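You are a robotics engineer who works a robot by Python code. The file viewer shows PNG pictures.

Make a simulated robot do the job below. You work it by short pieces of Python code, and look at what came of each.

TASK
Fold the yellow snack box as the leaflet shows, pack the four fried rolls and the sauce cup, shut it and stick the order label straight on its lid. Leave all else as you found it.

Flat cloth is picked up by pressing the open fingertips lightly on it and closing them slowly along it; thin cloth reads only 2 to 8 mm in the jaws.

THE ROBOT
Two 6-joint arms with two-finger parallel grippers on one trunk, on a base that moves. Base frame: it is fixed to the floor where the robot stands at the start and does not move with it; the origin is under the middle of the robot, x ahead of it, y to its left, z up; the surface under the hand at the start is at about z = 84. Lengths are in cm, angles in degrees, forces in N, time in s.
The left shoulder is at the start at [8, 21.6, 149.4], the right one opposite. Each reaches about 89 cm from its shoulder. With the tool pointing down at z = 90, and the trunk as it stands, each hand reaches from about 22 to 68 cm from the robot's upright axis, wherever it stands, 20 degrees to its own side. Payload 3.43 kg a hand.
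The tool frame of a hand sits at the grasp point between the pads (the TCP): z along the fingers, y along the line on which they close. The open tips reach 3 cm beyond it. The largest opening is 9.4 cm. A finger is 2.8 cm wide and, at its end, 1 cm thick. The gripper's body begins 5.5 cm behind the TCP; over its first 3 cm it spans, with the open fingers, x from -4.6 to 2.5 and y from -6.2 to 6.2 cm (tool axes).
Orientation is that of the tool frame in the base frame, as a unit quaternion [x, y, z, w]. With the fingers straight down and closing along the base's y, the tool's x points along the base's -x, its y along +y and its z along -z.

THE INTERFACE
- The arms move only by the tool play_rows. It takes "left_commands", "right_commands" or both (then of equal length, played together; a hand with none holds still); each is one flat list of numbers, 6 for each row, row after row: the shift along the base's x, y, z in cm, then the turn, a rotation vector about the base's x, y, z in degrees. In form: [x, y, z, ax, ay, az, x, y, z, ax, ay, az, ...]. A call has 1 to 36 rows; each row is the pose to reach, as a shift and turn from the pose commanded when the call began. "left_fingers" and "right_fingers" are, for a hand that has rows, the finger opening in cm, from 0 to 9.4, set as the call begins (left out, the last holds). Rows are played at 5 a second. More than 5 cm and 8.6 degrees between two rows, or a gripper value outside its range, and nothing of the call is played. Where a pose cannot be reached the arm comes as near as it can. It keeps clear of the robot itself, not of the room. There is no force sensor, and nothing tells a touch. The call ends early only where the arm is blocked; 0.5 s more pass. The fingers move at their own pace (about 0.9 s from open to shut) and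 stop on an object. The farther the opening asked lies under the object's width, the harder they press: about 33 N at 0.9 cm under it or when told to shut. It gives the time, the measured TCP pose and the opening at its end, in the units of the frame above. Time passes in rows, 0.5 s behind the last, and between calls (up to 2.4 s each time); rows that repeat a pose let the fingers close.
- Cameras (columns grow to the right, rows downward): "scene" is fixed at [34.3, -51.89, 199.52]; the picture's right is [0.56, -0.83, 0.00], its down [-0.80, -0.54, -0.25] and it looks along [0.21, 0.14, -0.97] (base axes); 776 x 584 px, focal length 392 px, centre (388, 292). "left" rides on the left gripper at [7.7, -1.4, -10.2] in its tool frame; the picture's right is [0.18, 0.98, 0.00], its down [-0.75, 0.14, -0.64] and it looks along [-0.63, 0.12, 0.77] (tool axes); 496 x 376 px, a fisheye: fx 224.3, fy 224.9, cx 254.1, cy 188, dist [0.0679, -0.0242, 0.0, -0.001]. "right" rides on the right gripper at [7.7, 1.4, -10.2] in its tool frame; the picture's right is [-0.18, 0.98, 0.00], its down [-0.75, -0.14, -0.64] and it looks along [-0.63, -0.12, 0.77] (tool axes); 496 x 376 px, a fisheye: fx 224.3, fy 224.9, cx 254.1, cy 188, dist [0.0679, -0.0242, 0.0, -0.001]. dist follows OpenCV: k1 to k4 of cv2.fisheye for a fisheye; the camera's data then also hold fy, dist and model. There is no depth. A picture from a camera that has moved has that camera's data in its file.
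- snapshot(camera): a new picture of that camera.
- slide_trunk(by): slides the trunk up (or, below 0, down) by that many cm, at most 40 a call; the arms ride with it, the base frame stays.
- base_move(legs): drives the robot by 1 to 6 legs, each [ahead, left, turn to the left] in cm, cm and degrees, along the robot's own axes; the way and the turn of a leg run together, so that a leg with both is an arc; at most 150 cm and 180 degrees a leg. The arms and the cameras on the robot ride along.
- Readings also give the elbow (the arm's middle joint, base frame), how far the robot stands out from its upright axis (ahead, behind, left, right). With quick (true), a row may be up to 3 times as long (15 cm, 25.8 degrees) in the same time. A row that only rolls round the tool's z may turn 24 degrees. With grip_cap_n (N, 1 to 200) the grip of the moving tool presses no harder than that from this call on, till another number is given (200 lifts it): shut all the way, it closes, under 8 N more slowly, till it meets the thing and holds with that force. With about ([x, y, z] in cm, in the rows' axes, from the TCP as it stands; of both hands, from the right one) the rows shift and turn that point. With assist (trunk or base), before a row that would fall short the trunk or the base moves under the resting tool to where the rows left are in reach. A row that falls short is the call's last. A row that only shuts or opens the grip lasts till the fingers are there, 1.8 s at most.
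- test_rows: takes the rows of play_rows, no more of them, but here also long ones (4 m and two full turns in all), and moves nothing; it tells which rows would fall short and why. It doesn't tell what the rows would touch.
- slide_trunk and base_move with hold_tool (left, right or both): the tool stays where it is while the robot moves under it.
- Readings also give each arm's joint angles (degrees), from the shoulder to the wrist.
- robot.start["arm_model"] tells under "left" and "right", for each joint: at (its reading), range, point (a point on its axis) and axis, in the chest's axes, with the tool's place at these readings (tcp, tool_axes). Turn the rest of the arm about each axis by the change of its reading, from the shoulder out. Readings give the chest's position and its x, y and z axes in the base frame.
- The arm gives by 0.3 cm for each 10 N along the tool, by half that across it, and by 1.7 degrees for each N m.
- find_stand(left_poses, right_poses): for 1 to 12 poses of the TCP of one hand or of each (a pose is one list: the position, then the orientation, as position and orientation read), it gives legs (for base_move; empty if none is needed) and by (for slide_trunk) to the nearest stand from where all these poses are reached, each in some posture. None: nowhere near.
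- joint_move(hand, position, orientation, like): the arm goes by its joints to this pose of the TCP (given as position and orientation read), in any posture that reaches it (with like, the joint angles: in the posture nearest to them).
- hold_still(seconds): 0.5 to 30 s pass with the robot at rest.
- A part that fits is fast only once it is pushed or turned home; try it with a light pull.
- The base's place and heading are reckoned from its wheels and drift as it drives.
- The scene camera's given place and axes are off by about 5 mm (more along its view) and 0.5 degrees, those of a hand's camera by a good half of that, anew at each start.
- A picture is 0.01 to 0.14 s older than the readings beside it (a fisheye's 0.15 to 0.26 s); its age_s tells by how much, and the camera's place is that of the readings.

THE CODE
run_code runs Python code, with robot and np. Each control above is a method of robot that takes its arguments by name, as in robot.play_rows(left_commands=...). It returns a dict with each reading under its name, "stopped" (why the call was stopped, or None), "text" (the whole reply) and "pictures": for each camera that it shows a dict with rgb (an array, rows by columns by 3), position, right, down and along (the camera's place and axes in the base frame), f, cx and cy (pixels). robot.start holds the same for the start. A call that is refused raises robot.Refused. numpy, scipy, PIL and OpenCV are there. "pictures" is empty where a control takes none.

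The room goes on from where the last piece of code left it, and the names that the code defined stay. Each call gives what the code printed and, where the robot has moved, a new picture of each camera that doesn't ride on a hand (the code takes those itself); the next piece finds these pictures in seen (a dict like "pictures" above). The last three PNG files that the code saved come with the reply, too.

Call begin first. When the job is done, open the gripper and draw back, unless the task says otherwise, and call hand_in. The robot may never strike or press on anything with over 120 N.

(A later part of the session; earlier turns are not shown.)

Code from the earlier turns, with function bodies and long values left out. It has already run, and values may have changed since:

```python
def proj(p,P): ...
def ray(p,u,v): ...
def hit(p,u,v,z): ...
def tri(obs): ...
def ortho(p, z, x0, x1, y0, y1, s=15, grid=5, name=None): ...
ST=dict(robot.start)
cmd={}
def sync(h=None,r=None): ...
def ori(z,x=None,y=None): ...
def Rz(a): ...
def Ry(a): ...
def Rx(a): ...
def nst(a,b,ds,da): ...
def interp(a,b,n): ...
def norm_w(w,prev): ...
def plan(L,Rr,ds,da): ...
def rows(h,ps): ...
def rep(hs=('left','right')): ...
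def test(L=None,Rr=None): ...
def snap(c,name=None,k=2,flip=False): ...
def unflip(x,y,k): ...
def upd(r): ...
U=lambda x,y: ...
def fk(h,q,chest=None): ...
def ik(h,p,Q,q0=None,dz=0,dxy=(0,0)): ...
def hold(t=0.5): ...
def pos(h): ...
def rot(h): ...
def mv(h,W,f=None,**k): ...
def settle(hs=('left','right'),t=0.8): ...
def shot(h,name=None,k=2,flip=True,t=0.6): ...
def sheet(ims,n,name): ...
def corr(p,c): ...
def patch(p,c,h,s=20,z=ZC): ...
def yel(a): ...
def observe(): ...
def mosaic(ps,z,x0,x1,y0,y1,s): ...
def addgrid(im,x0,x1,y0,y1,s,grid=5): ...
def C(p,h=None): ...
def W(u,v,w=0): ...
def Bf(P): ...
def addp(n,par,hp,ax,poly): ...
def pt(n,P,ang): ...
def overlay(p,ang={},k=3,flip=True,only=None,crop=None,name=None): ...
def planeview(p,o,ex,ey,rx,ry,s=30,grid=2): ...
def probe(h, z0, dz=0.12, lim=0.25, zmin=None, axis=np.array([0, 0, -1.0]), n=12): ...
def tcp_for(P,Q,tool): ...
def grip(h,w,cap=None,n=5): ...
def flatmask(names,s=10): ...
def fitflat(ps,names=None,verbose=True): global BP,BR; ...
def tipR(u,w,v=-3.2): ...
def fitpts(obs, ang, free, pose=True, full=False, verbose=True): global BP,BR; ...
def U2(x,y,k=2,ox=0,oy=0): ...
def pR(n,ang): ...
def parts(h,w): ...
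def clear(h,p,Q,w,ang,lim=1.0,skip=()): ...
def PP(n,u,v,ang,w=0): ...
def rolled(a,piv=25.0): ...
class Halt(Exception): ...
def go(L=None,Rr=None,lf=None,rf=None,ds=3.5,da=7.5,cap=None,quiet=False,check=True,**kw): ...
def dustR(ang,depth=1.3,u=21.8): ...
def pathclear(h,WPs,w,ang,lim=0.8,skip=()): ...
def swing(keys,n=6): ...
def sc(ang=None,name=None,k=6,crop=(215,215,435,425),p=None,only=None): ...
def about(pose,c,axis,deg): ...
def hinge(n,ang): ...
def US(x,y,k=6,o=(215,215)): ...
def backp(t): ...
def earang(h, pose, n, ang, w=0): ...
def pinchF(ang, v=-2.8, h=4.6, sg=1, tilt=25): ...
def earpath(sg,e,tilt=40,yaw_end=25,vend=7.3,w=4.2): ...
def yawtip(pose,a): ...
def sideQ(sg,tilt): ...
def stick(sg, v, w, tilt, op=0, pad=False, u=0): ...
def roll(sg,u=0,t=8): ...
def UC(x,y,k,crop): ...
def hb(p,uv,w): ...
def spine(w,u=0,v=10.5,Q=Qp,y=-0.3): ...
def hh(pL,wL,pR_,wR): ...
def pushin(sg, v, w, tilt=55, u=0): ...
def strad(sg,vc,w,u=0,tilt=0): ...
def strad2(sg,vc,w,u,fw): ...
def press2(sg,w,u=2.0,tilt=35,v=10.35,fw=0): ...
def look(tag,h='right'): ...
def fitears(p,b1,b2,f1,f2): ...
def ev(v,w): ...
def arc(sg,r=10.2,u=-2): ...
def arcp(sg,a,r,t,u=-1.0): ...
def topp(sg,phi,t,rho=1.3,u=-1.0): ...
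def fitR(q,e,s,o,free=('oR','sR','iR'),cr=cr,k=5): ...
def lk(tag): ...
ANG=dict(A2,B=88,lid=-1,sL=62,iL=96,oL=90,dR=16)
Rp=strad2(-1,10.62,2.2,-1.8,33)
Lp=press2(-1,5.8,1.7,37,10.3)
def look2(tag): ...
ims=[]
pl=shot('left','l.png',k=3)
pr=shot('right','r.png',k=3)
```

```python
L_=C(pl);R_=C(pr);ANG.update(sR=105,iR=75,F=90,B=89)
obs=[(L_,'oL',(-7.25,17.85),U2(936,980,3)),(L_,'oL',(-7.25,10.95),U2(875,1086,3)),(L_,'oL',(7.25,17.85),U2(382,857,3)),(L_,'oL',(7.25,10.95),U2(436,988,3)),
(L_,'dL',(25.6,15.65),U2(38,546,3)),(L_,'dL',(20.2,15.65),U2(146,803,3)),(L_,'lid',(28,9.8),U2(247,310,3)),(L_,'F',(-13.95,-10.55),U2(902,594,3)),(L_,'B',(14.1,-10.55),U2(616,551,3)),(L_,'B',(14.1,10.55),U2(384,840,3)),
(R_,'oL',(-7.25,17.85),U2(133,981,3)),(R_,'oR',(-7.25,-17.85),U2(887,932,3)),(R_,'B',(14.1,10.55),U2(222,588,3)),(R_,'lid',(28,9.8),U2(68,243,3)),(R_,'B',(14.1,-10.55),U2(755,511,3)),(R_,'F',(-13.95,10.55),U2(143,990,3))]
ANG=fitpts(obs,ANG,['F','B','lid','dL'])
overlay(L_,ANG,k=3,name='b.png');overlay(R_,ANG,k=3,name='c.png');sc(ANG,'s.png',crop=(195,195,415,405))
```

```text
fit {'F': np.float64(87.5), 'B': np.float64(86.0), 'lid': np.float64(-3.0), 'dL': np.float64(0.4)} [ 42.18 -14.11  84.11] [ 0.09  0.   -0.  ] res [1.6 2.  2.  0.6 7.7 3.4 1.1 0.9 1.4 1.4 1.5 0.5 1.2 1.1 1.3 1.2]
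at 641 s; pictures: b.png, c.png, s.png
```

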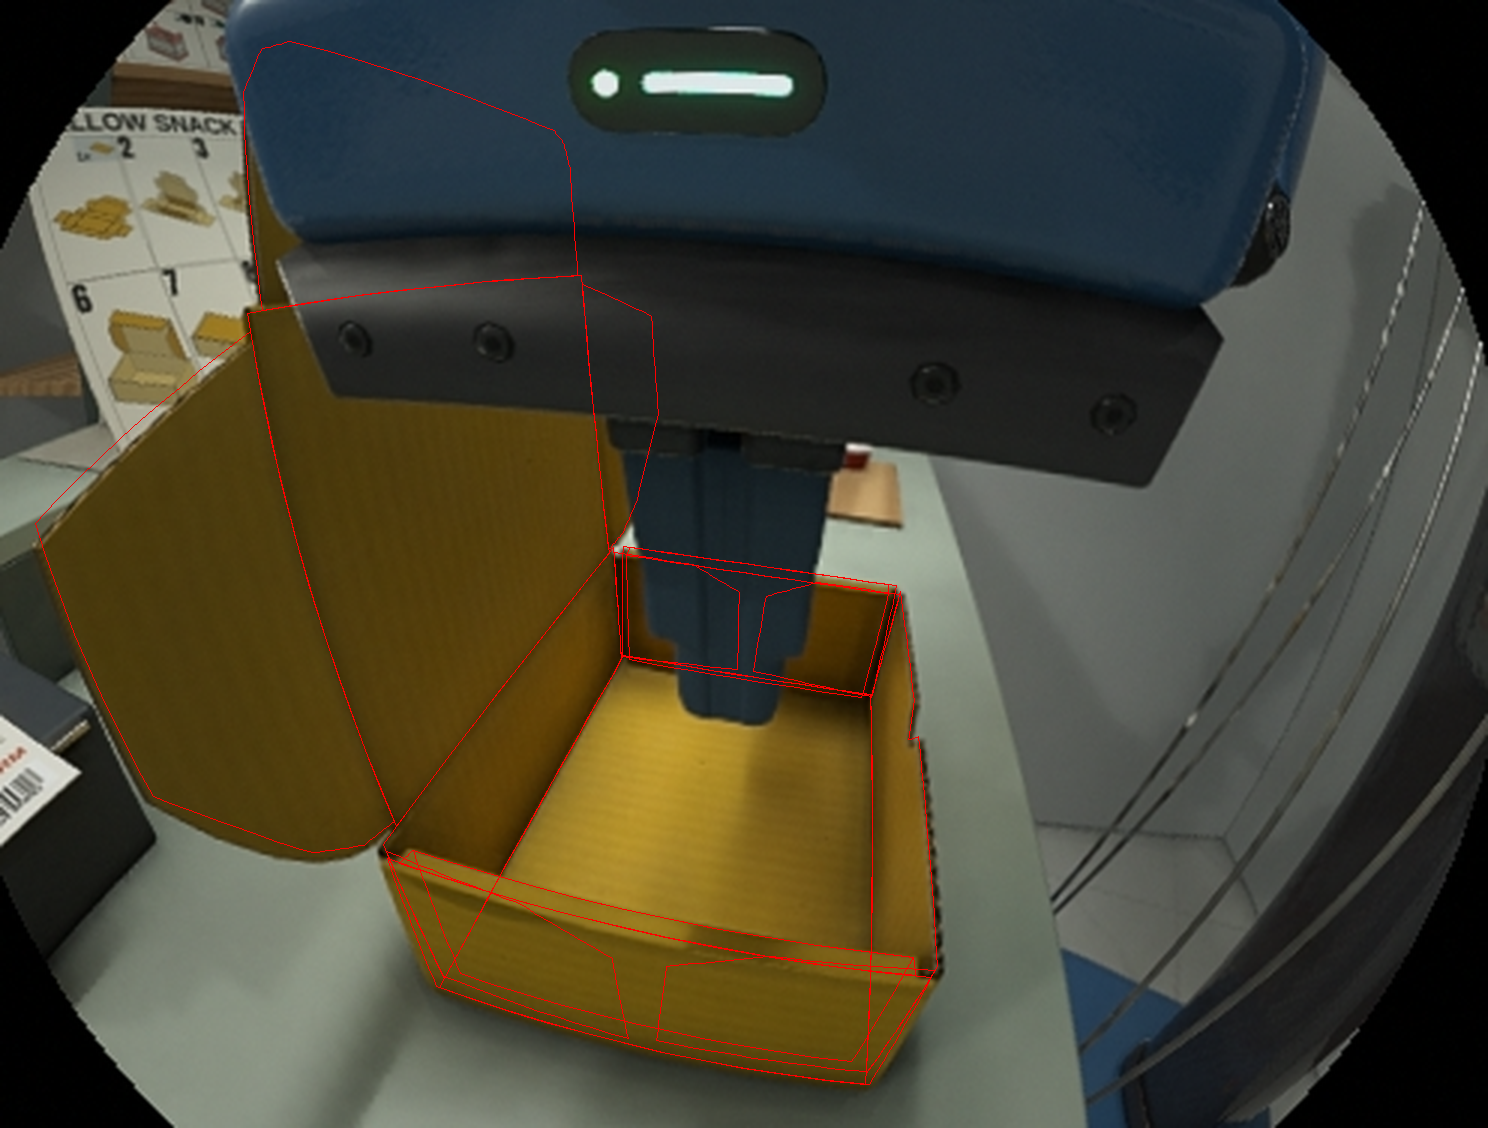

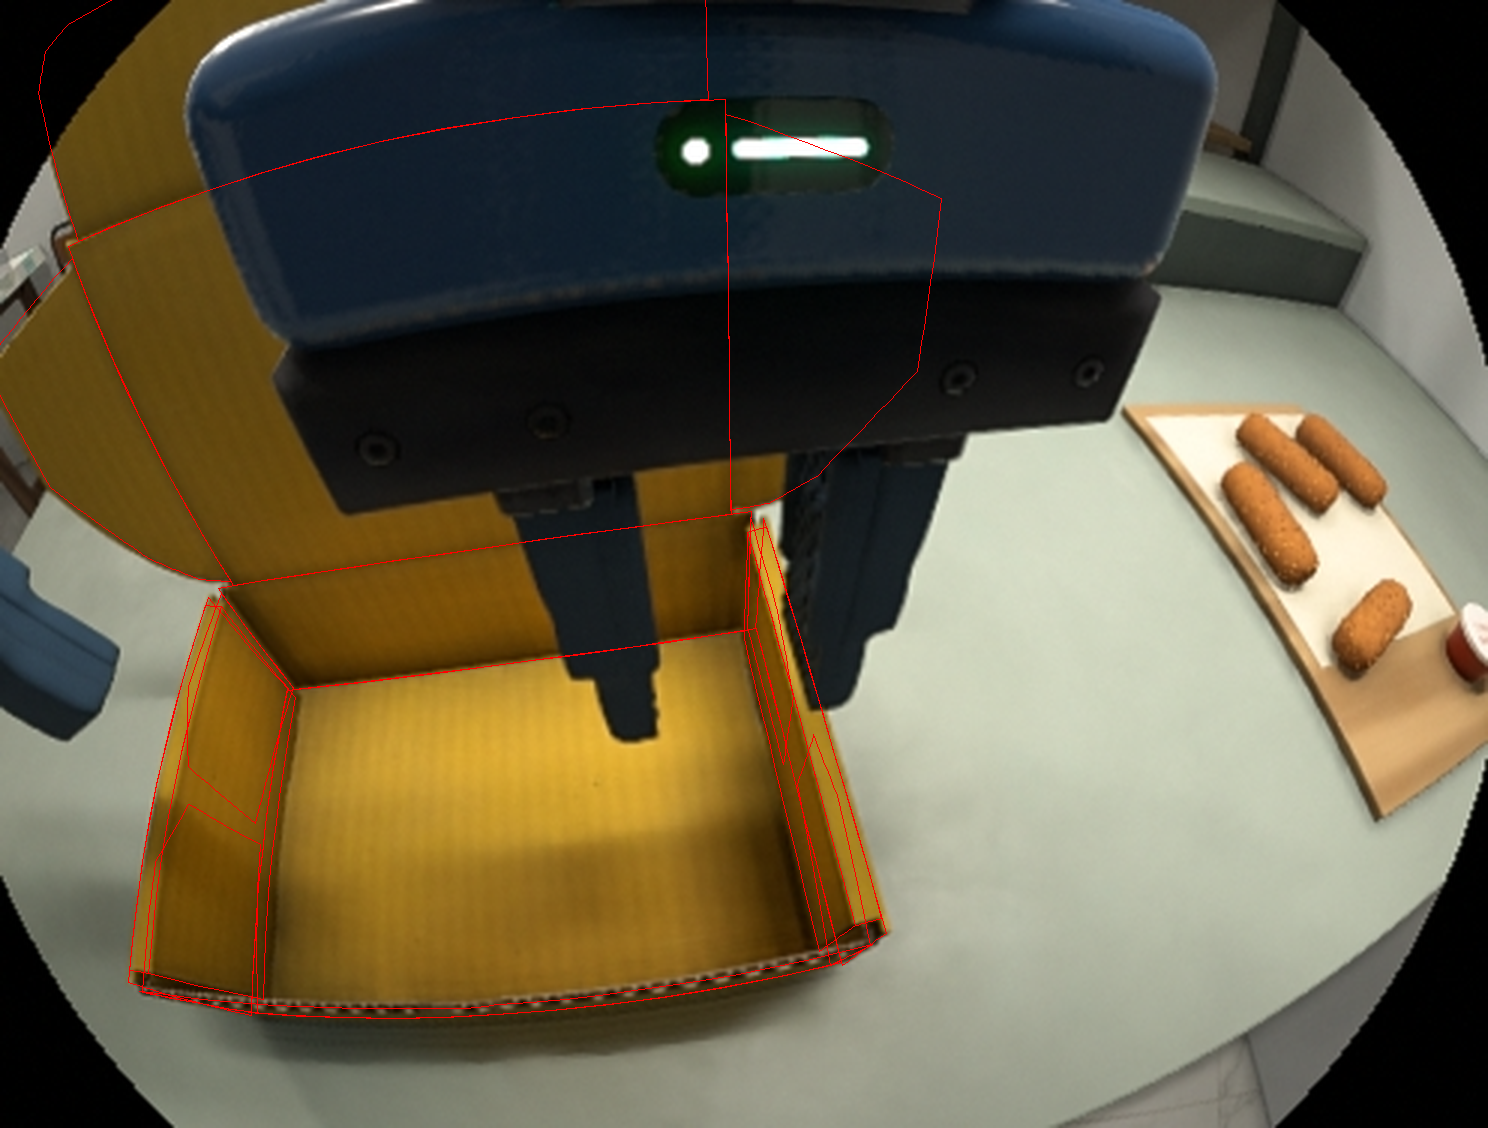

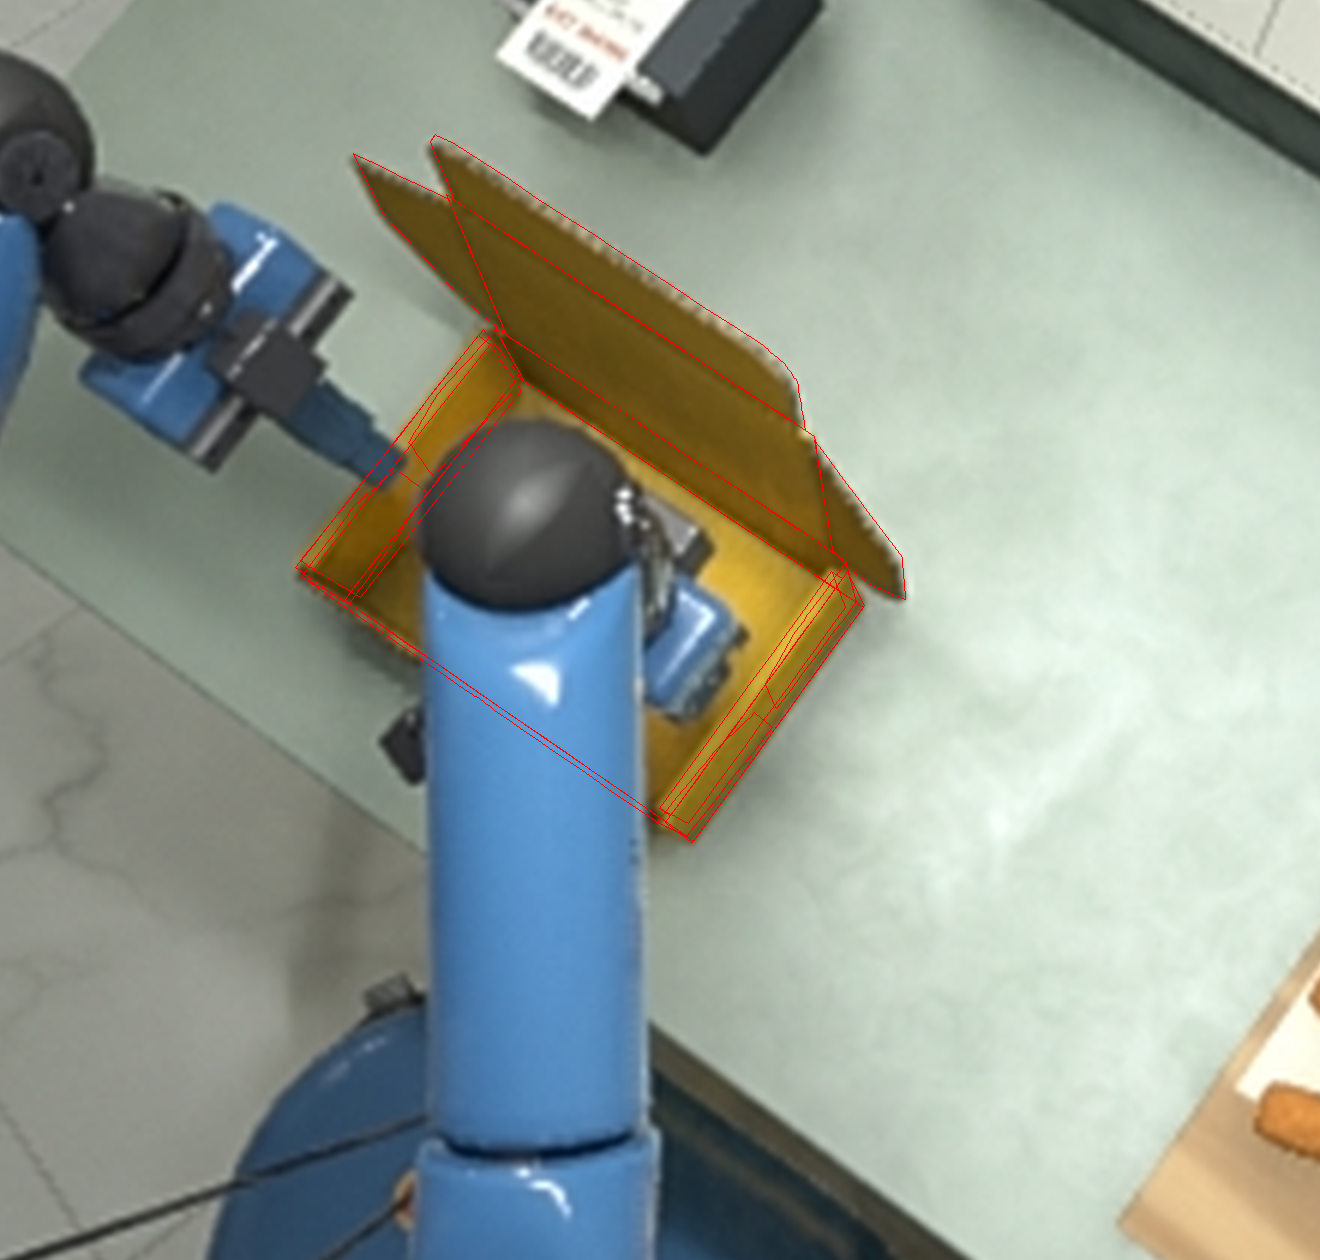

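```python
def fork(n,ang,uv,zd,xd,back=0):
    r=pR(n,ang);zd=np.array([*zd,0.]);zd/=np.linalg.norm(zd)
    xx=np.array([-zd[1],zd[0],0.]);xx*=np.sign(xx[:2]@np.array(xd))
    Q=ori(r.apply(zd),x=r.apply(xx))
    return (tcp_for(PP(n,uv[0],uv[1],ang,w=-0.15),Q,[0,0,3.0+back]),Q)
ANG.setdefault('tuck',0)
PL=pinchF(ANG,v=3.0,sg=1)
def tk(t,a=60,back=0): return fork('tuck',dict(ANG,tuck=t),(30.0,-4.8),(-np.cos(np.radians(a)),np.sin(np.radians(a))),(1,0),back)
for a in (50,65):
    q=np.array(ST['right_joints'] if 'right_joints' in ST else ST[[k for k in ST if 'right' in k and 'joint' in k][0]])
    for t in (0,30,60,90,110):
        P=tk(t,a)
        try: s=ik('right',P[0],P[1],q)
        except Exception as e: s=e
        print(a,t,np.round(P[0],1),s if not isinstance(s,tuple) else [np.round(x,1) for x in s],clear('right',*P,0.9,dict(ANG,tuck=t),1.2,skip=[(k,'tuck') for k in('tip+','tip-','fin+','fin-')]),hh(PL,0.7,P,0.9))
```

```text
50 0 [ 52.1 -21.2 108.7] [array([-12.,  25.,   0.,  79.,  50., -95., 114.]), np.float64(0.0)] ['tip+/lid 1.0', 'tip-/lid 0.9'] (np.float64(16.8), 'body/tip-')
50 30 [ 50.1 -21.2 108.5] [array([-14.,  11.,   0.,  98.,  44., -78.,  96.]), np.float64(0.0)] ['tip+/lid 1.0', 'tip-/lid 0.9'] (np.float64(15.4), 'body/tip-')
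50 60 [ 48.5 -21.2 107.3] [array([-17.,  -0.,   0., 103.,  48., -52.,  68.]), np.float64(0.0)] ['tip+/lid 1.0', 'tip-/lid 0.9'] (np.float64(14.2), 'body/tip-')
50 90 [ 47.6 -21.2 105.5] [array([-19.,  -5.,   0.,  93.,  85., -31.,   8.]), np.float64(0.0)] ['tip+/lid 1.0', 'tip-/lid 0.8'] (np.float64(13.1), 'lump/cam')
50 110 [ 47.7 -21.2 104.1] [array([-19.,  -2.,   0.,  79., 122., -39., -44.]), np.float64(0.0)] ['tip+/lid 1.0', 'tip-/lid 0.4'] (np.float64(10.2), 'lump/cam')
65 0 [ 52.1 -21.6 108.1] [array([ -8.,  23.,   0.,  74.,  65., -89., 106.]), np.float64(0.0)] ['tip+/lid 0.8', 'tip-/lid 0.7'] (np.float64(16.5), 'body/tip-')
65 30 [ 50.4 -21.6 107.9] [array([ -9.,  12.,   0.,  88.,  63., -76.,  82.]), np.float64(0.0)] ['tip+/lid 0.8', 'tip-/lid 0.7'] (np.float64(15.6), 'body/tip-')
65 60 [ 49.  -21.6 106.9] [array([-11.,   5.,   0.,  91.,  70., -62.,  49.]), np.float64(0.0)] ['tip+/lid 0.8', 'tip-/lid 0.7'] (np.float64(14.3), 'body/tip-')
65 90 [ 48.3 -21.6 105.4] [array([-11.,   2.,   0.,  84.,  89., -54.,   4.]), np.float64(0.0)] ['tip+/lid 0.8', 'tip-/lid 0.6', 'lump/dR 0.4'] (np.float64(13.7), 'body/tip-')
65 110 [ 48.3 -21.6 104.3] [array([-11.,   4.,   0.,  74., 105., -57., -30.]), np.float64(0.0)] ['tip+/lid 0.8', 'tip-/lid 0.2', 'fin-/lid 1.1', 'body/dR 0.2', 'lump/dR -0.2'] (np.float64(13.6), 'body/tip-')
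at 641 s; pictures: none, as the robot has not moved
```

```python
up=(PL[0]+PL[1].apply([0,0,-7]),PL[1])
WPr=[stick(-1,16,14,40,u=-1),(tk(0,55,8)[0]+[-6,-3,-3],tk(25,55)[1]),tk(0,55,8)]
pathclear('right',WPr,3.2,ANG,1.5)
mv('right',WPr,f=3.2,quiet=True)
mv('left',[up],f=2.6,quiet=True)
mv('left',[PL],ds=2,quiet=True);grip('left',0,n=6)
mv('left',[PL[0]+[0,0,-0.35]],quiet=True)
pr=shot('right');overlay(C(pr),ANG,k=3,name='a.png');rep()
```

```text
right clear: {}
left width 0.69 t 649.8 
left p [ 34.69 -11.19  88.79] err [ 0.12 -0.06  0.45] aerr [-0.   0.1  0.4] w 0.68 j [3.1, -8.8, 0.0, 96.7, 25.1, -87.0, -94.2]
right p [ 52.68 -27.92 113.23] err [-0.   -0.01  0.16] aerr [-0.1  0.1 -0. ] w 3.21 j [-3.0, 25.4, 0.0, 84.9, 57.4, -103.1, 114.5]
at 651 s; pictures: scene, a.png
```

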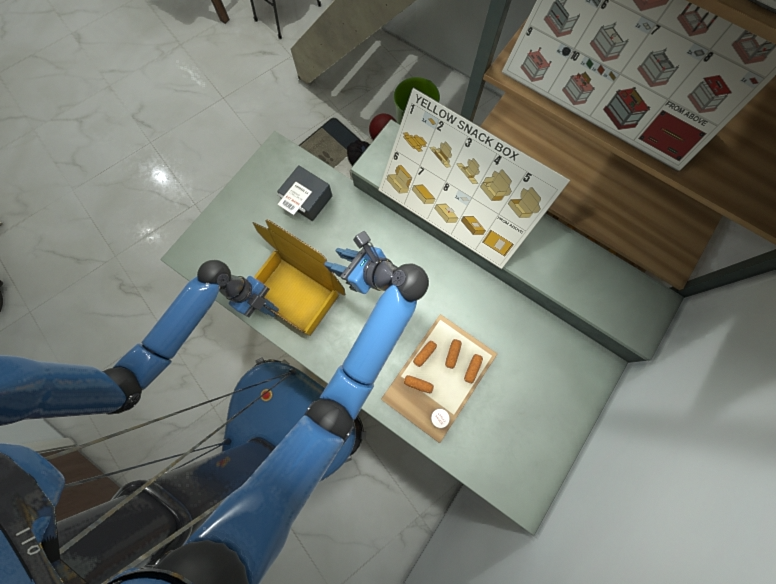

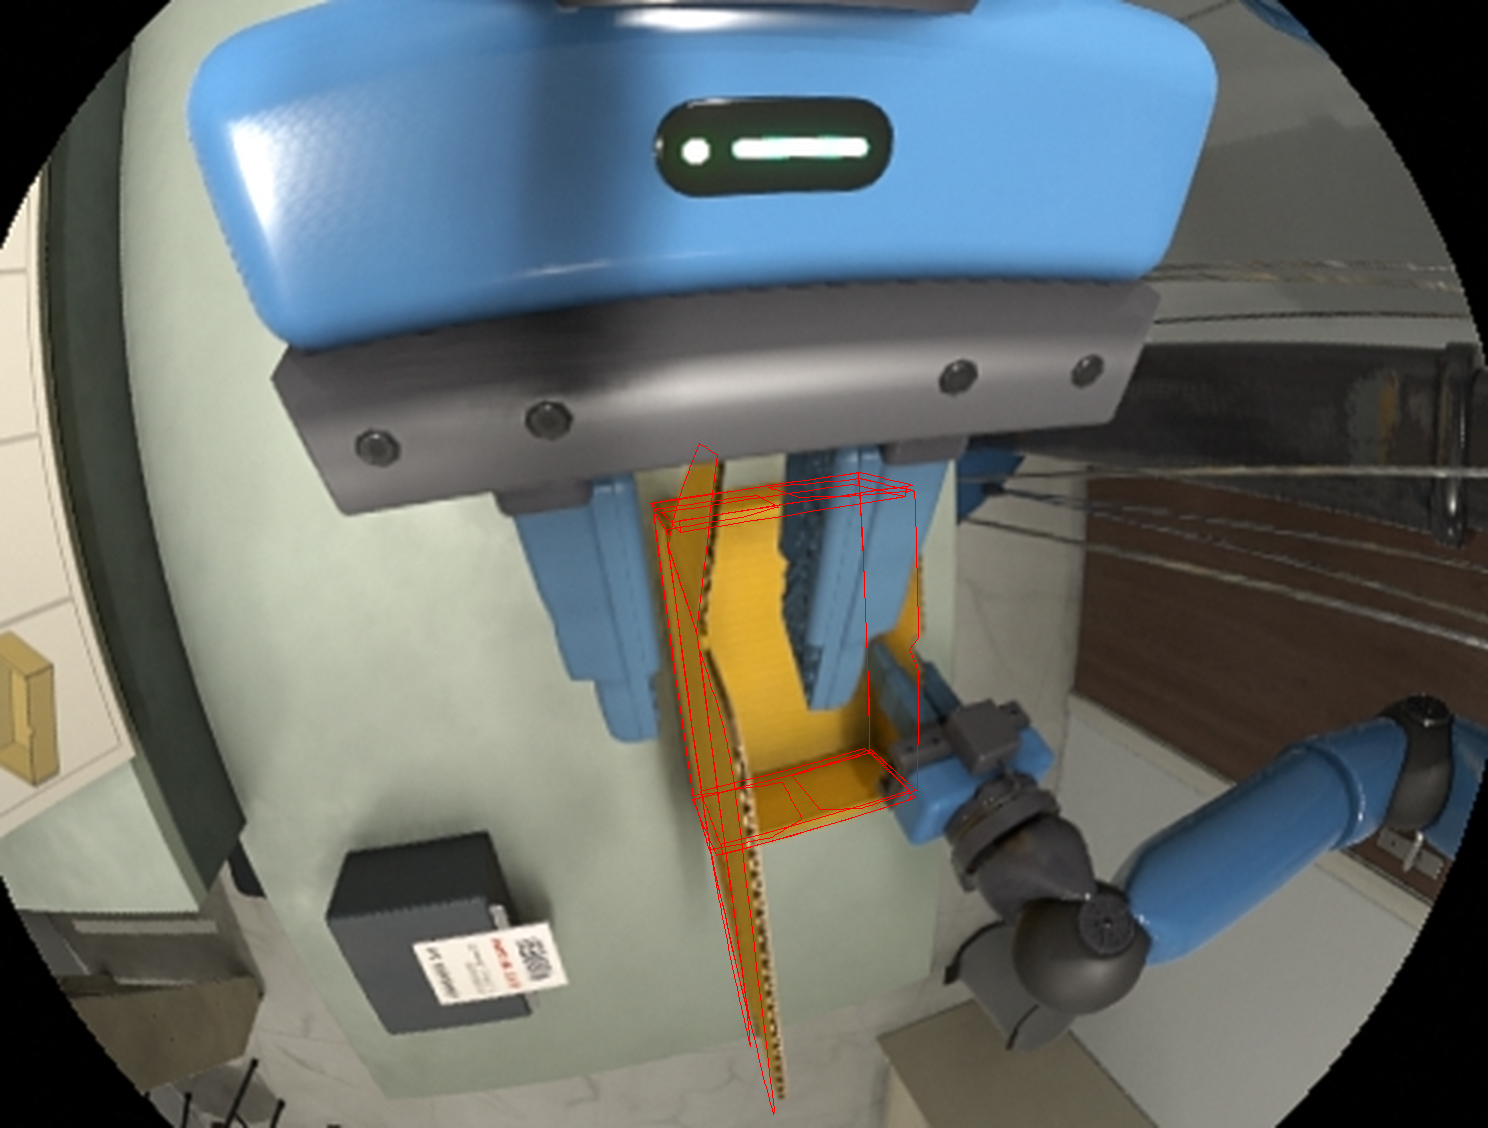

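```python
mv('right',[tk(0,55)],ds=2,quiet=True);grip('right',0.95)
ims=[]
for t in (35,70,95,110):
    t0={35:0,70:35,95:70,110:95}[t]
    mv('right',[tk(x,55) for x in np.linspace(t0,t,6)[1:]],quiet=True)
    p=shot('right');ims.append(overlay(C(p),dict(ANG,tuck=t),k=2,only=['tuck','lid','base']))
    print(t,np.round(pos('right')-cmd['right'][0],2),ST['right_grip_width'],np.round(pos('left')-cmd['left'][0],2))
sheet(ims,2,'a.png');sc(dict(ANG,tuck=108),'s.png',crop=(195,195,415,405))
```

```text
right width 0.99 t 654.4 
35 [-0.21 -0.09  0.34] 1.15 [ 0.13 -0.06  0.45]
70 [-0.15 -0.17  0.35] 1.07 [ 0.14 -0.06  0.45]
95 [-0.16  0.01  0.23] 1.04 [ 0.14 -0.06  0.45]
110 [-0.07 -0.06  0.21] 1.04 [ 0.14 -0.06  0.45]
at 662 s; pictures: scene, a.png, s.png
```

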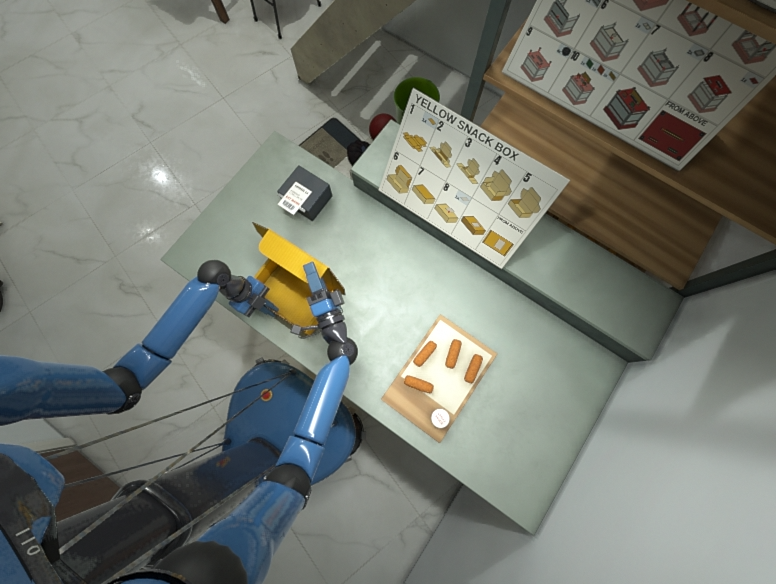

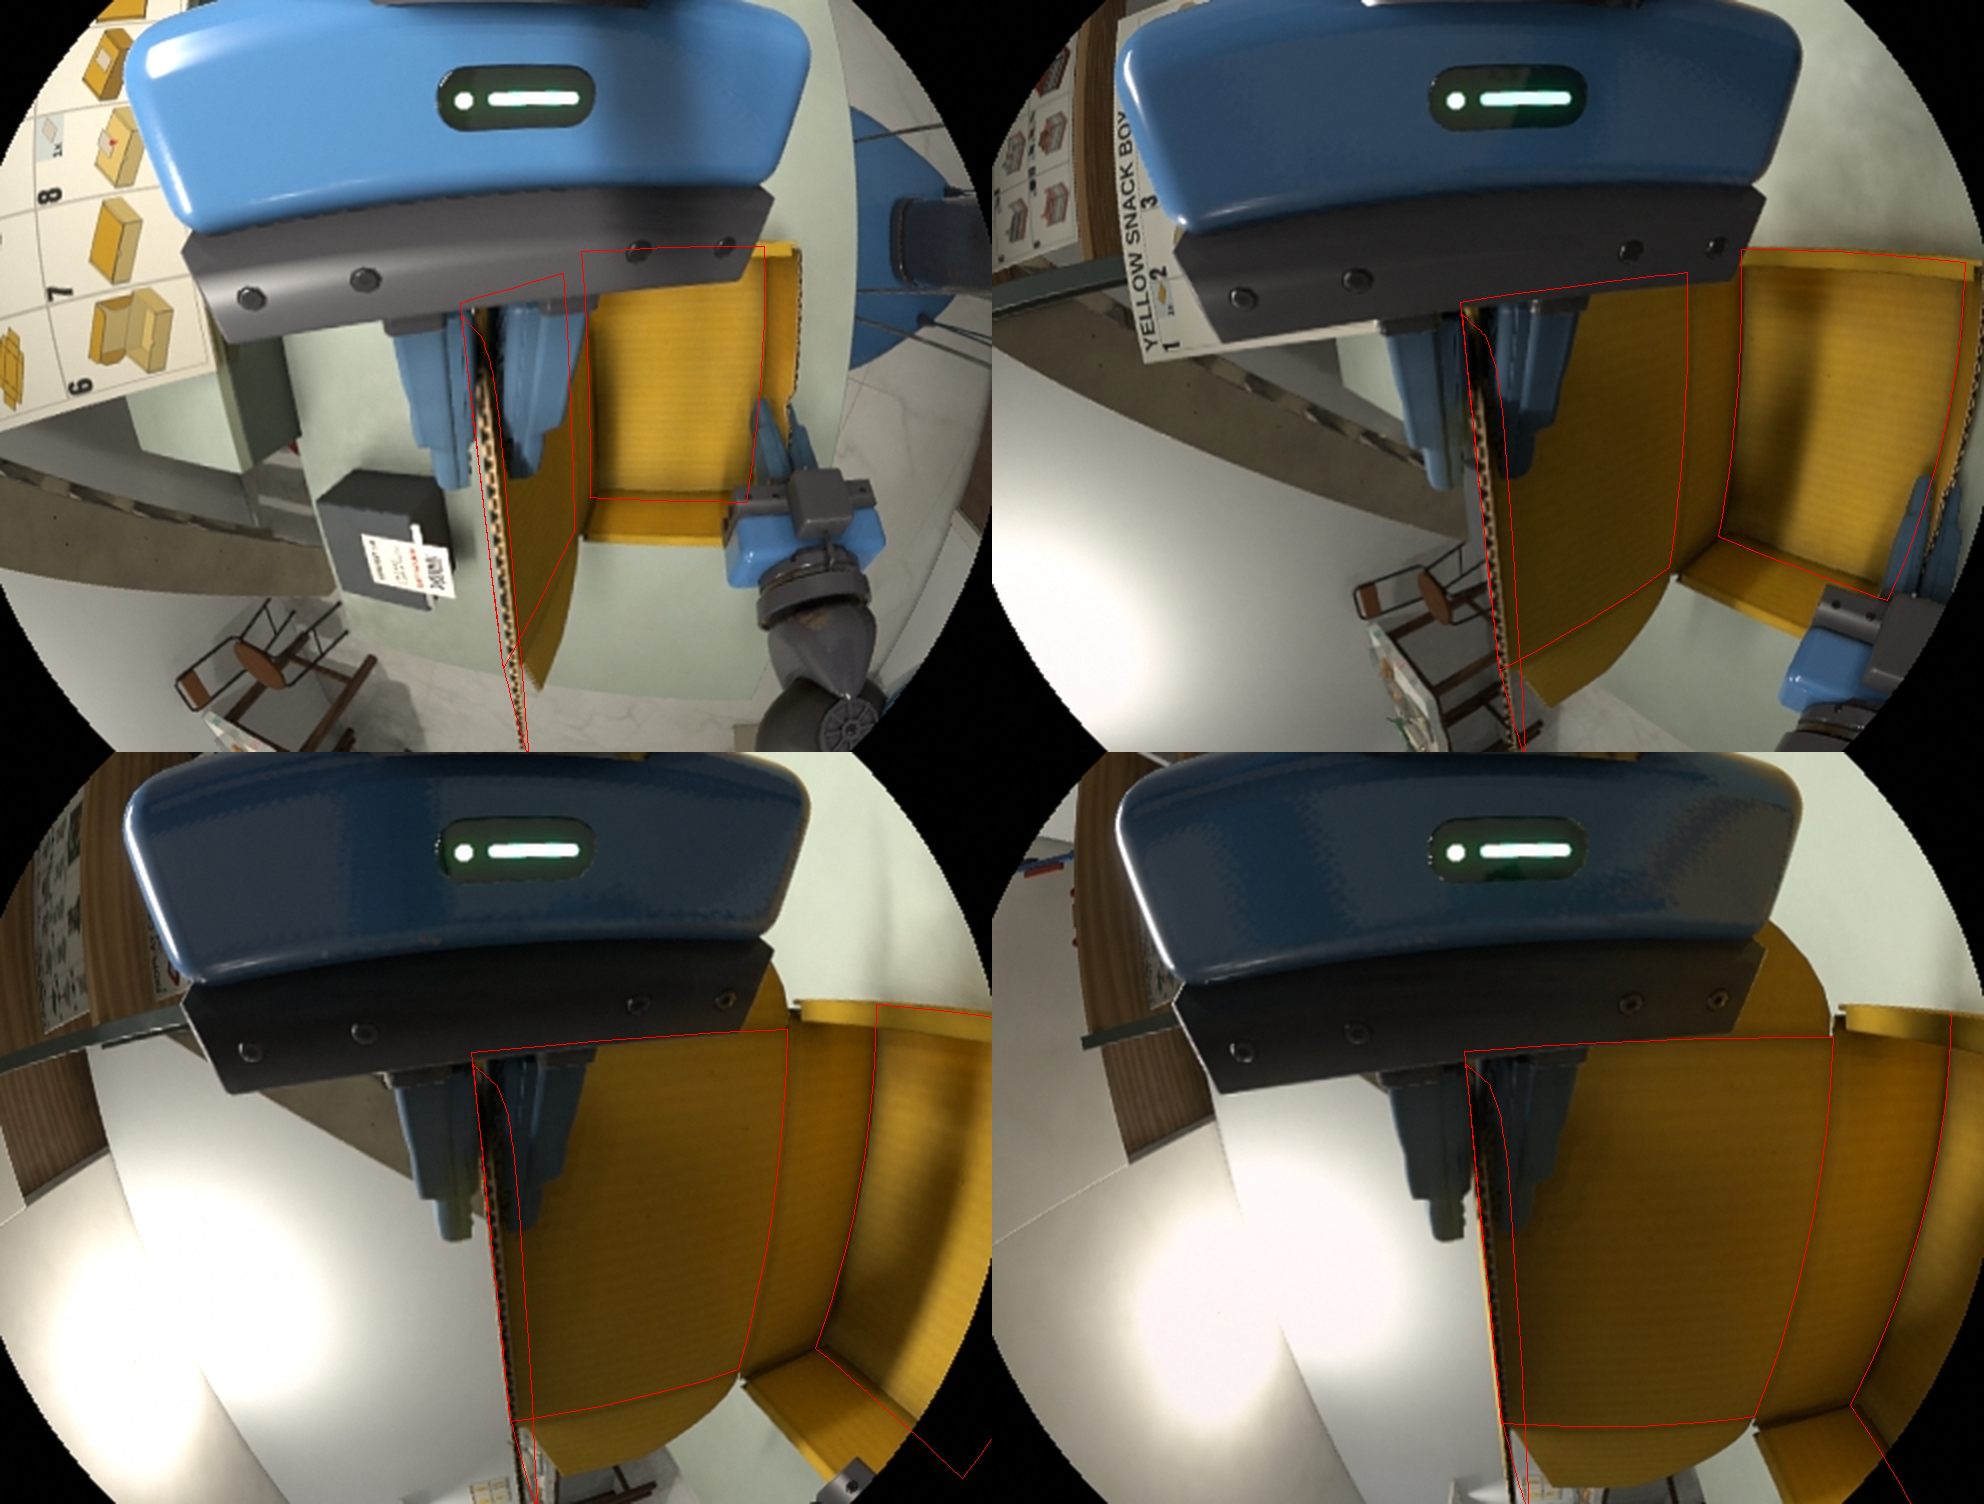

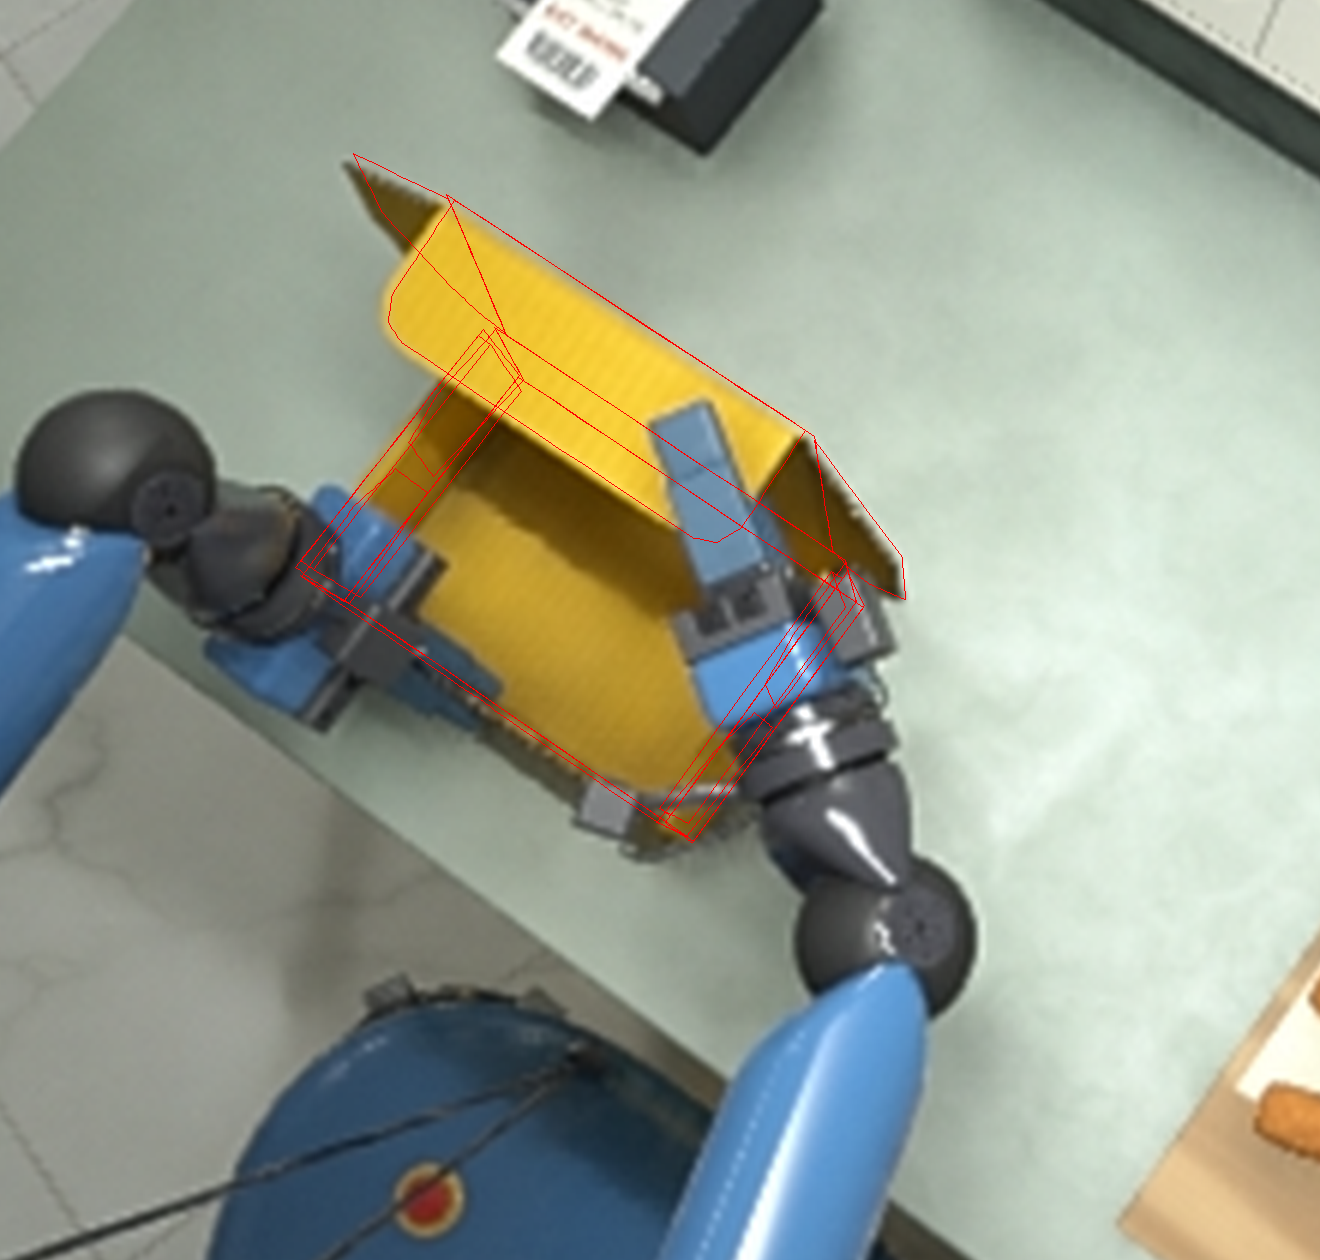

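```python
mv('right',[tk(x,55) for x in np.linspace(110,76,6)[1:]],quiet=True)
grip('right',3.4)
mv('right',[tk(76,55,9)],ds=2,quiet=True)
pr=shot('right');overlay(C(pr),dict(ANG,tuck=72),k=3,name='a.png');sc(dict(ANG,tuck=72),'s.png',crop=(195,195,415,405))
```

```text
right width 3.36 t 665.6
at 668 s; pictures: scene, a.png, s.png
```

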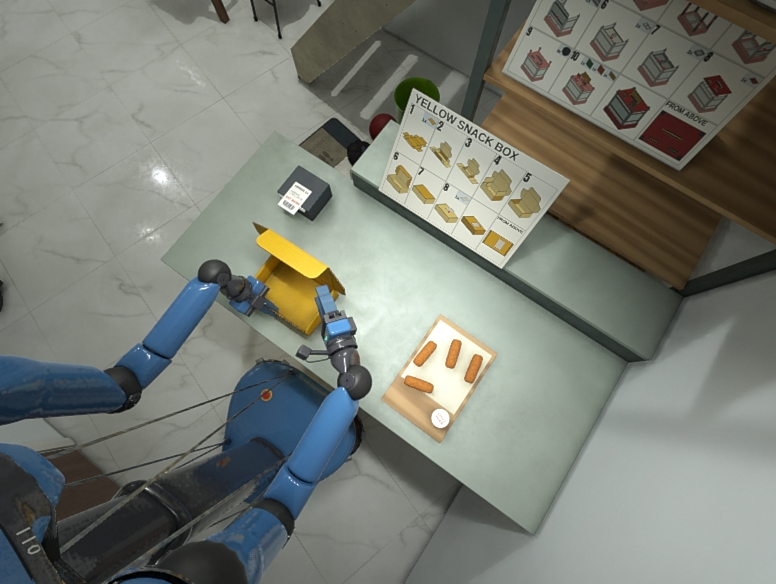

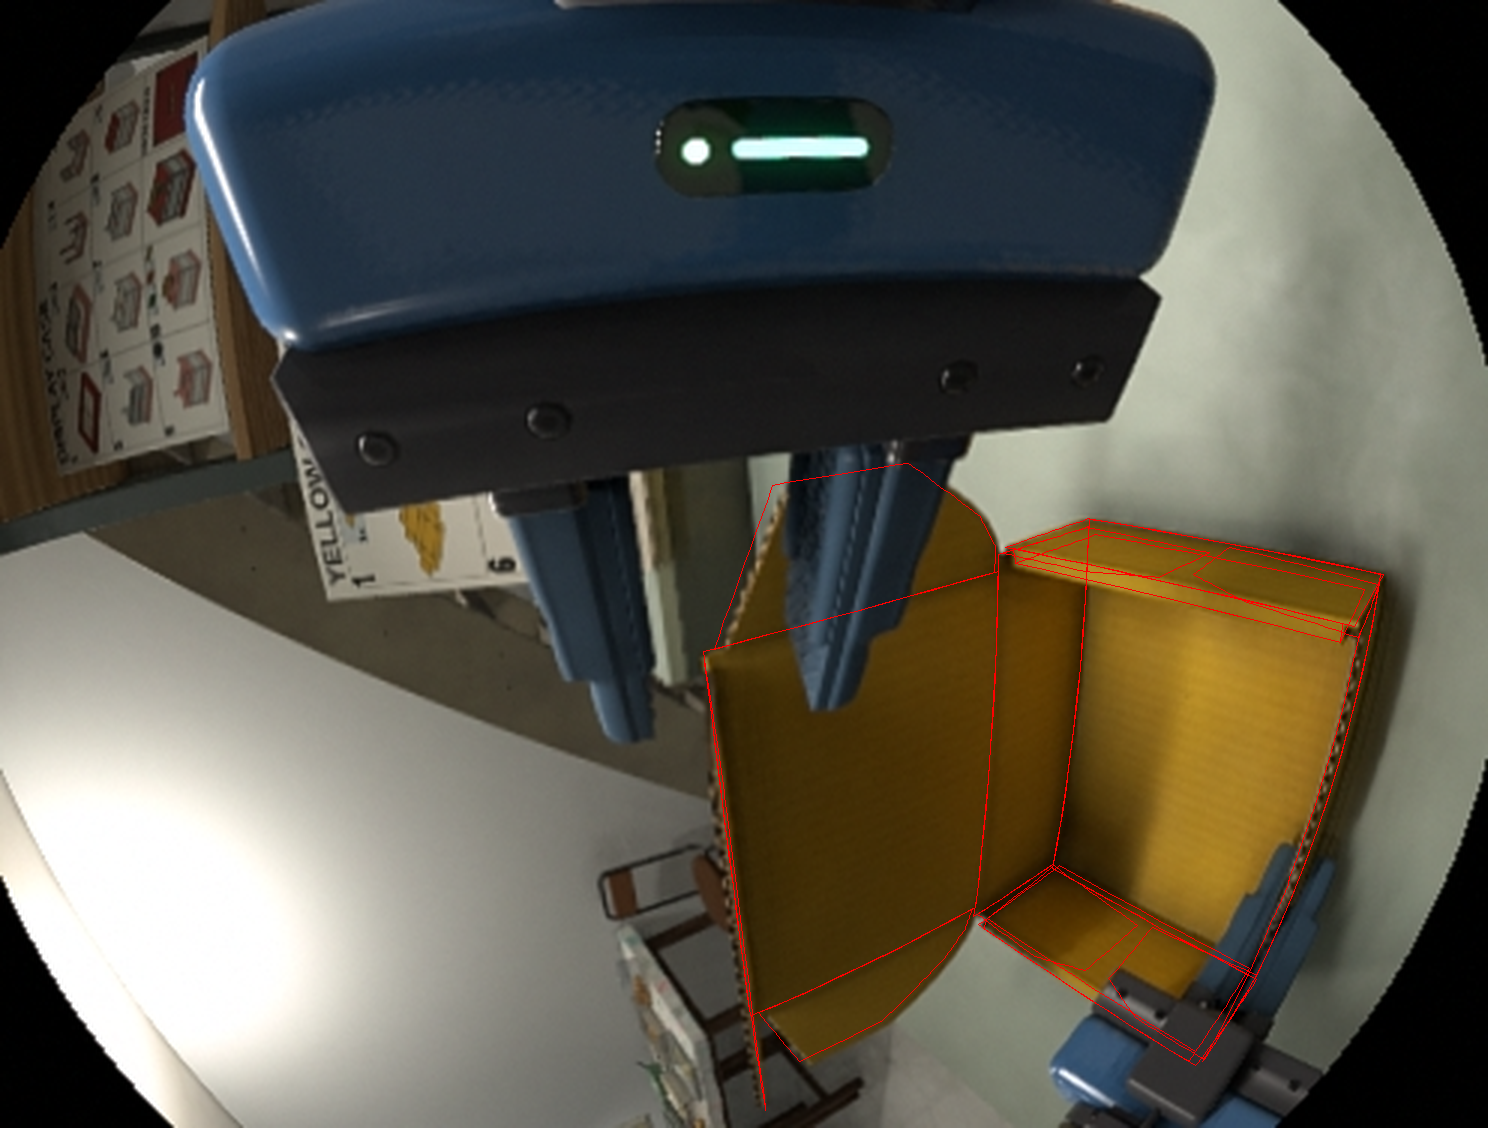

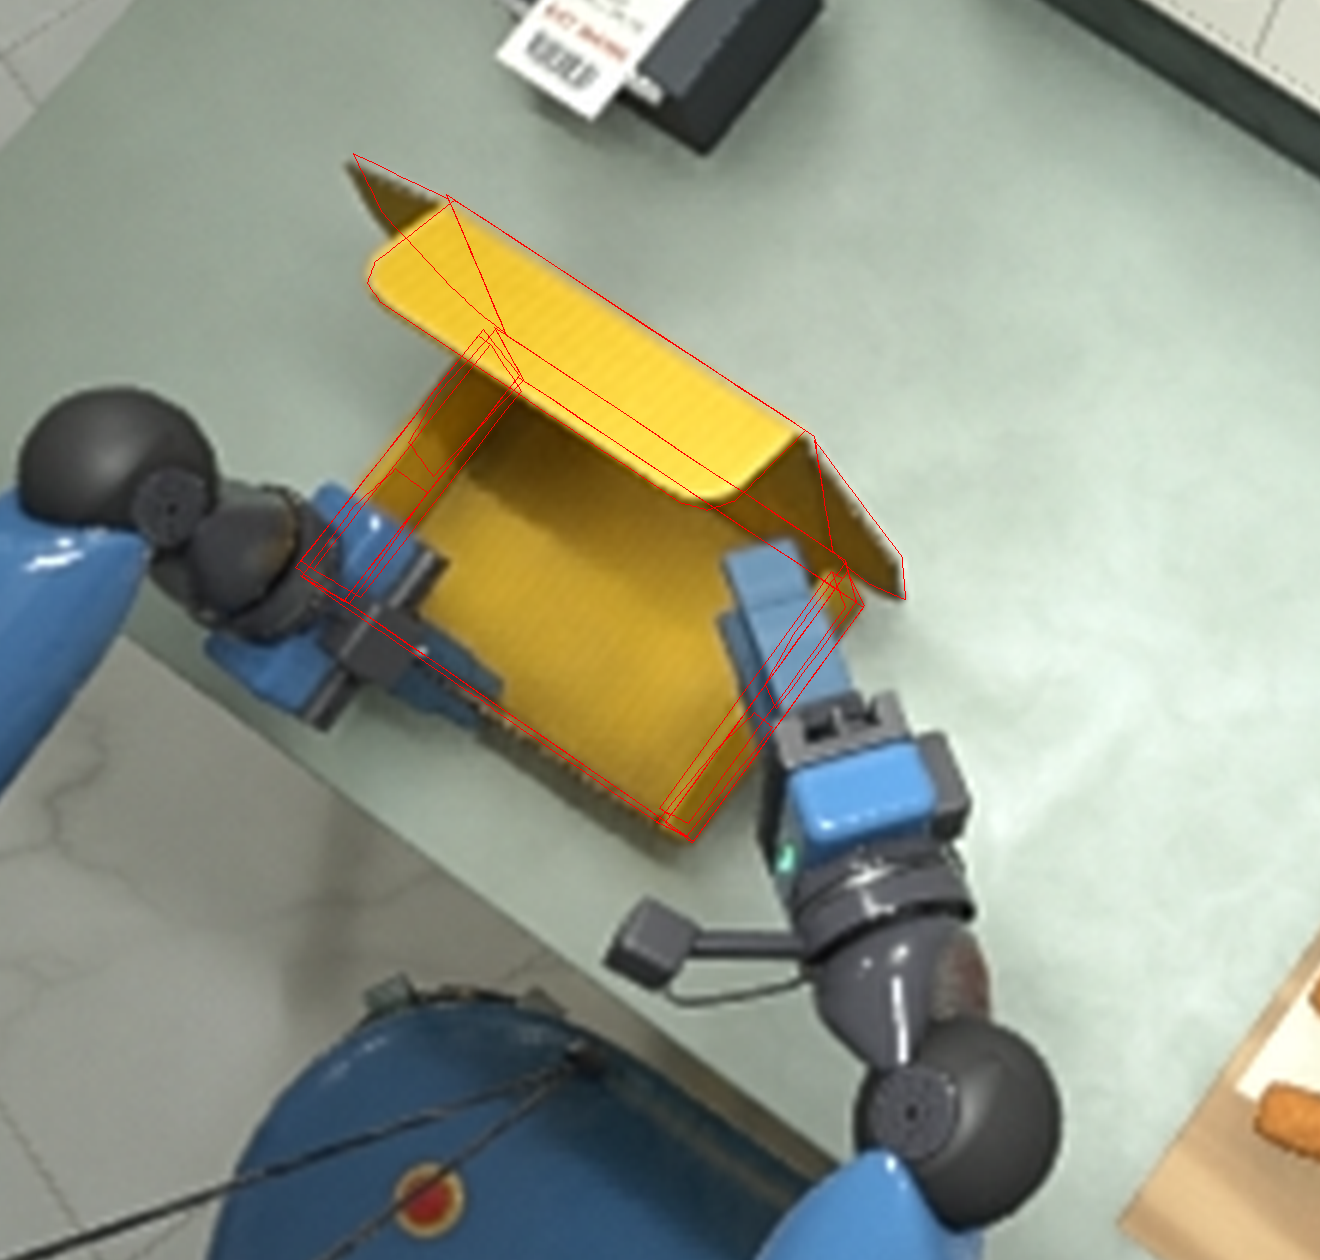

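```python
ANG.update(tuck=70,lid=-2)
def df(sg,t,a=20,back=0,xs=1,s=8.3):
    n='dL' if sg>0 else 'dR';A=dict(ANG);A[n]=t
    return fork(n,A,(14.1+s,sg*11.2),(-np.sin(np.radians(a)),-sg*np.cos(np.radians(a))),(xs,0),back)
for a,xs in ((20,1),(20,-1),(35,-1)):
    q=np.array(ST['right_joint angles'])
    for t in (16,45,75,100,118):
        P=df(-1,t,a,0,xs)
        s=ik('right',P[0],P[1],q);q=s[0]
        print(a,xs,t,np.round(P[0],1),s,clear('right',*P,0.9,dict(ANG,dR=t),1.5,skip=[(k,'dR') for k in('tip+','tip-','fin+','fin-')]),hh(cmd['left'],0.7,P,0.9))
```

```text
20 1 16 [ 49.8 -28.  100.4] (array([ -1.,  10.,   0.,  77.,  69., -75.,  99.]), 0.0) ['tip+/lid 1.0', 'tip-/lid 0.9'] (np.float64(17.4), 'body/tip-')
20 1 45 [ 47.9 -27.  100.6] (array([-12.,  -6.,   0.,  97.,  51., -42., 126.]), 0.0) ['tip+/lid 1.0', 'tip-/lid 0.9'] (np.float64(16.1), 'lump/body')
20 1 75 [ 46.8 -25.1 100.7] (array([-24., -10.,   0., 100.,  11., -24., 172.]), 3.98) ['tip+/lid 1.0', 'tip-/lid 0.9'] (np.float64(11.0), 'lump/body')
20 1 100 [ 46.6 -23.3 100.8] (array([-23.,  -9.,   0.,  96.,  15., -16., 172.]), 11.49) ['tip+/lid 1.0', 'tip-/lid 0.6'] (np.float64(6.7), 'lump/body')
20 1 118 [ 47.  -22.1 100.7] (array([-24.,  -8.,   0.,  88.,  22.,  -3., 172.]), 16.72) ['tip+/lid 1.0', 'tip-/lid 0.1'] (np.float64(2.5), 'wrist/wrist')
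20 -1 16 [ 49.8 -28.  100.4] (array([ -1.,  10.,   0.,  77.,  69., -75., -81.]), 0.0) ['tip+/lid 0.9', 'tip-/lid 1.0'] (np.float64(17.4), 'body/tip+')
20 -1 45 [ 47.9 -27.  100.6] (array([-12.,  -6.,   0.,  97.,  51., -42., -54.]), 0.0) ['tip+/lid 0.9', 'tip-/lid 1.0'] (np.float64(16.1), 'lump/body')
20 -1 75 [ 46.8 -25.1 100.7] (array([-34.,  -8.,   0., 101., -32., -33.,  37.]), 0.0) ['tip+/lid 0.9', 'tip-/lid 1.0'] (np.float64(11.0), 'lump/body')
20 -1 100 [ 46.6 -23.3 100.8] (array([-48.,   2.,   0.,  90., -60., -63.,  72.]), 0.0) ['tip+/lid 0.6', 'tip-/lid 1.0', 'lump/tuck 1.4'] (np.float64(4.8), 'lump/cam')
20 -1 118 [ 47.  -22.1 100.7] (array([-52.,  13.,   0.,  75., -65., -81.,  85.]), 0.0) ['tip+/lid 0.1', 'tip-/lid 1.0', 'lump/tuck 0.5'] (np.float64(-0.2), 'lump/cam')
35 -1 16 [ 50.  -27.6 101.1] (array([ -5.,  11.,   0.,  85.,  51., -80., -68.]), 0.0) ['tip+/lid 0.6', 'tip-/lid 0.7'] (np.float64(17.5), 'body/tip+')
35 -1 45 [ 48.3 -26.7 101.3] (array([-14.,  -1.,   0., 102.,  31., -59., -35.]), 0.0) ['tip+/lid 0.6', 'tip-/lid 0.7'] (np.float64(16.4), 'body/tip+')
35 -1 75 [ 47.2 -25.  101.4] (array([-32.,  -3.,   0., 105., -15., -54.,  21.]), 0.0) ['tip+/lid 0.6', 'tip-/lid 0.7', 'lump/tuck 1.2'] (np.float64(12.0), 'lump/body')
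35 -1 100 [ 47.1 -23.4 101.4] (array([-44.,   5.,   0.,  96., -40., -72.,  56.]), 0.0) ['tip+/lid 0.3', 'tip-/lid 0.7', 'body/tuck 0.6', 'lump/tuck -0.2'] (np.float64(6.3), 'lump/cam')
35 -1 118 [ 47.4 -22.2 101.4] (array([-48.,  14.,   0.,  83., -48., -86.,  73.]), 0.0) ['tip+/lid -0.1', 'tip-/lid 0.7', 'fin+/tuck 1.5', 'body/tuck -0.6', 'lump/tuck -0.7'] (np.float64(1.7), 'lump/cam')
at 668 s; pictures: none, as the robot has not moved
```

```python
P0=df(-1,16,20,8,-1)
WP=[(np.array([41,-36,108.]),cmd['right'][1]),(np.array([45,-38,104.]),df(-1,35,20,8,-1)[1]),P0]
pathclear('right',WP,3.2,ANG,1.5)
mv('right',WP,f=3.2)
pr=shot('right');overlay(C(pr),ANG,k=3,name='a.png')
```

```text
right clear: {}
right p [ 47.98 -35.32 103.44] err [-0.06 -0.09  0.08] aerr [-0.   0.2 -0.4] w 3.16 j [9.6, 6.5, 0.0, 86.9, 68.0, -87.2, -78.8]
at 673 s; pictures: scene, a.png
```

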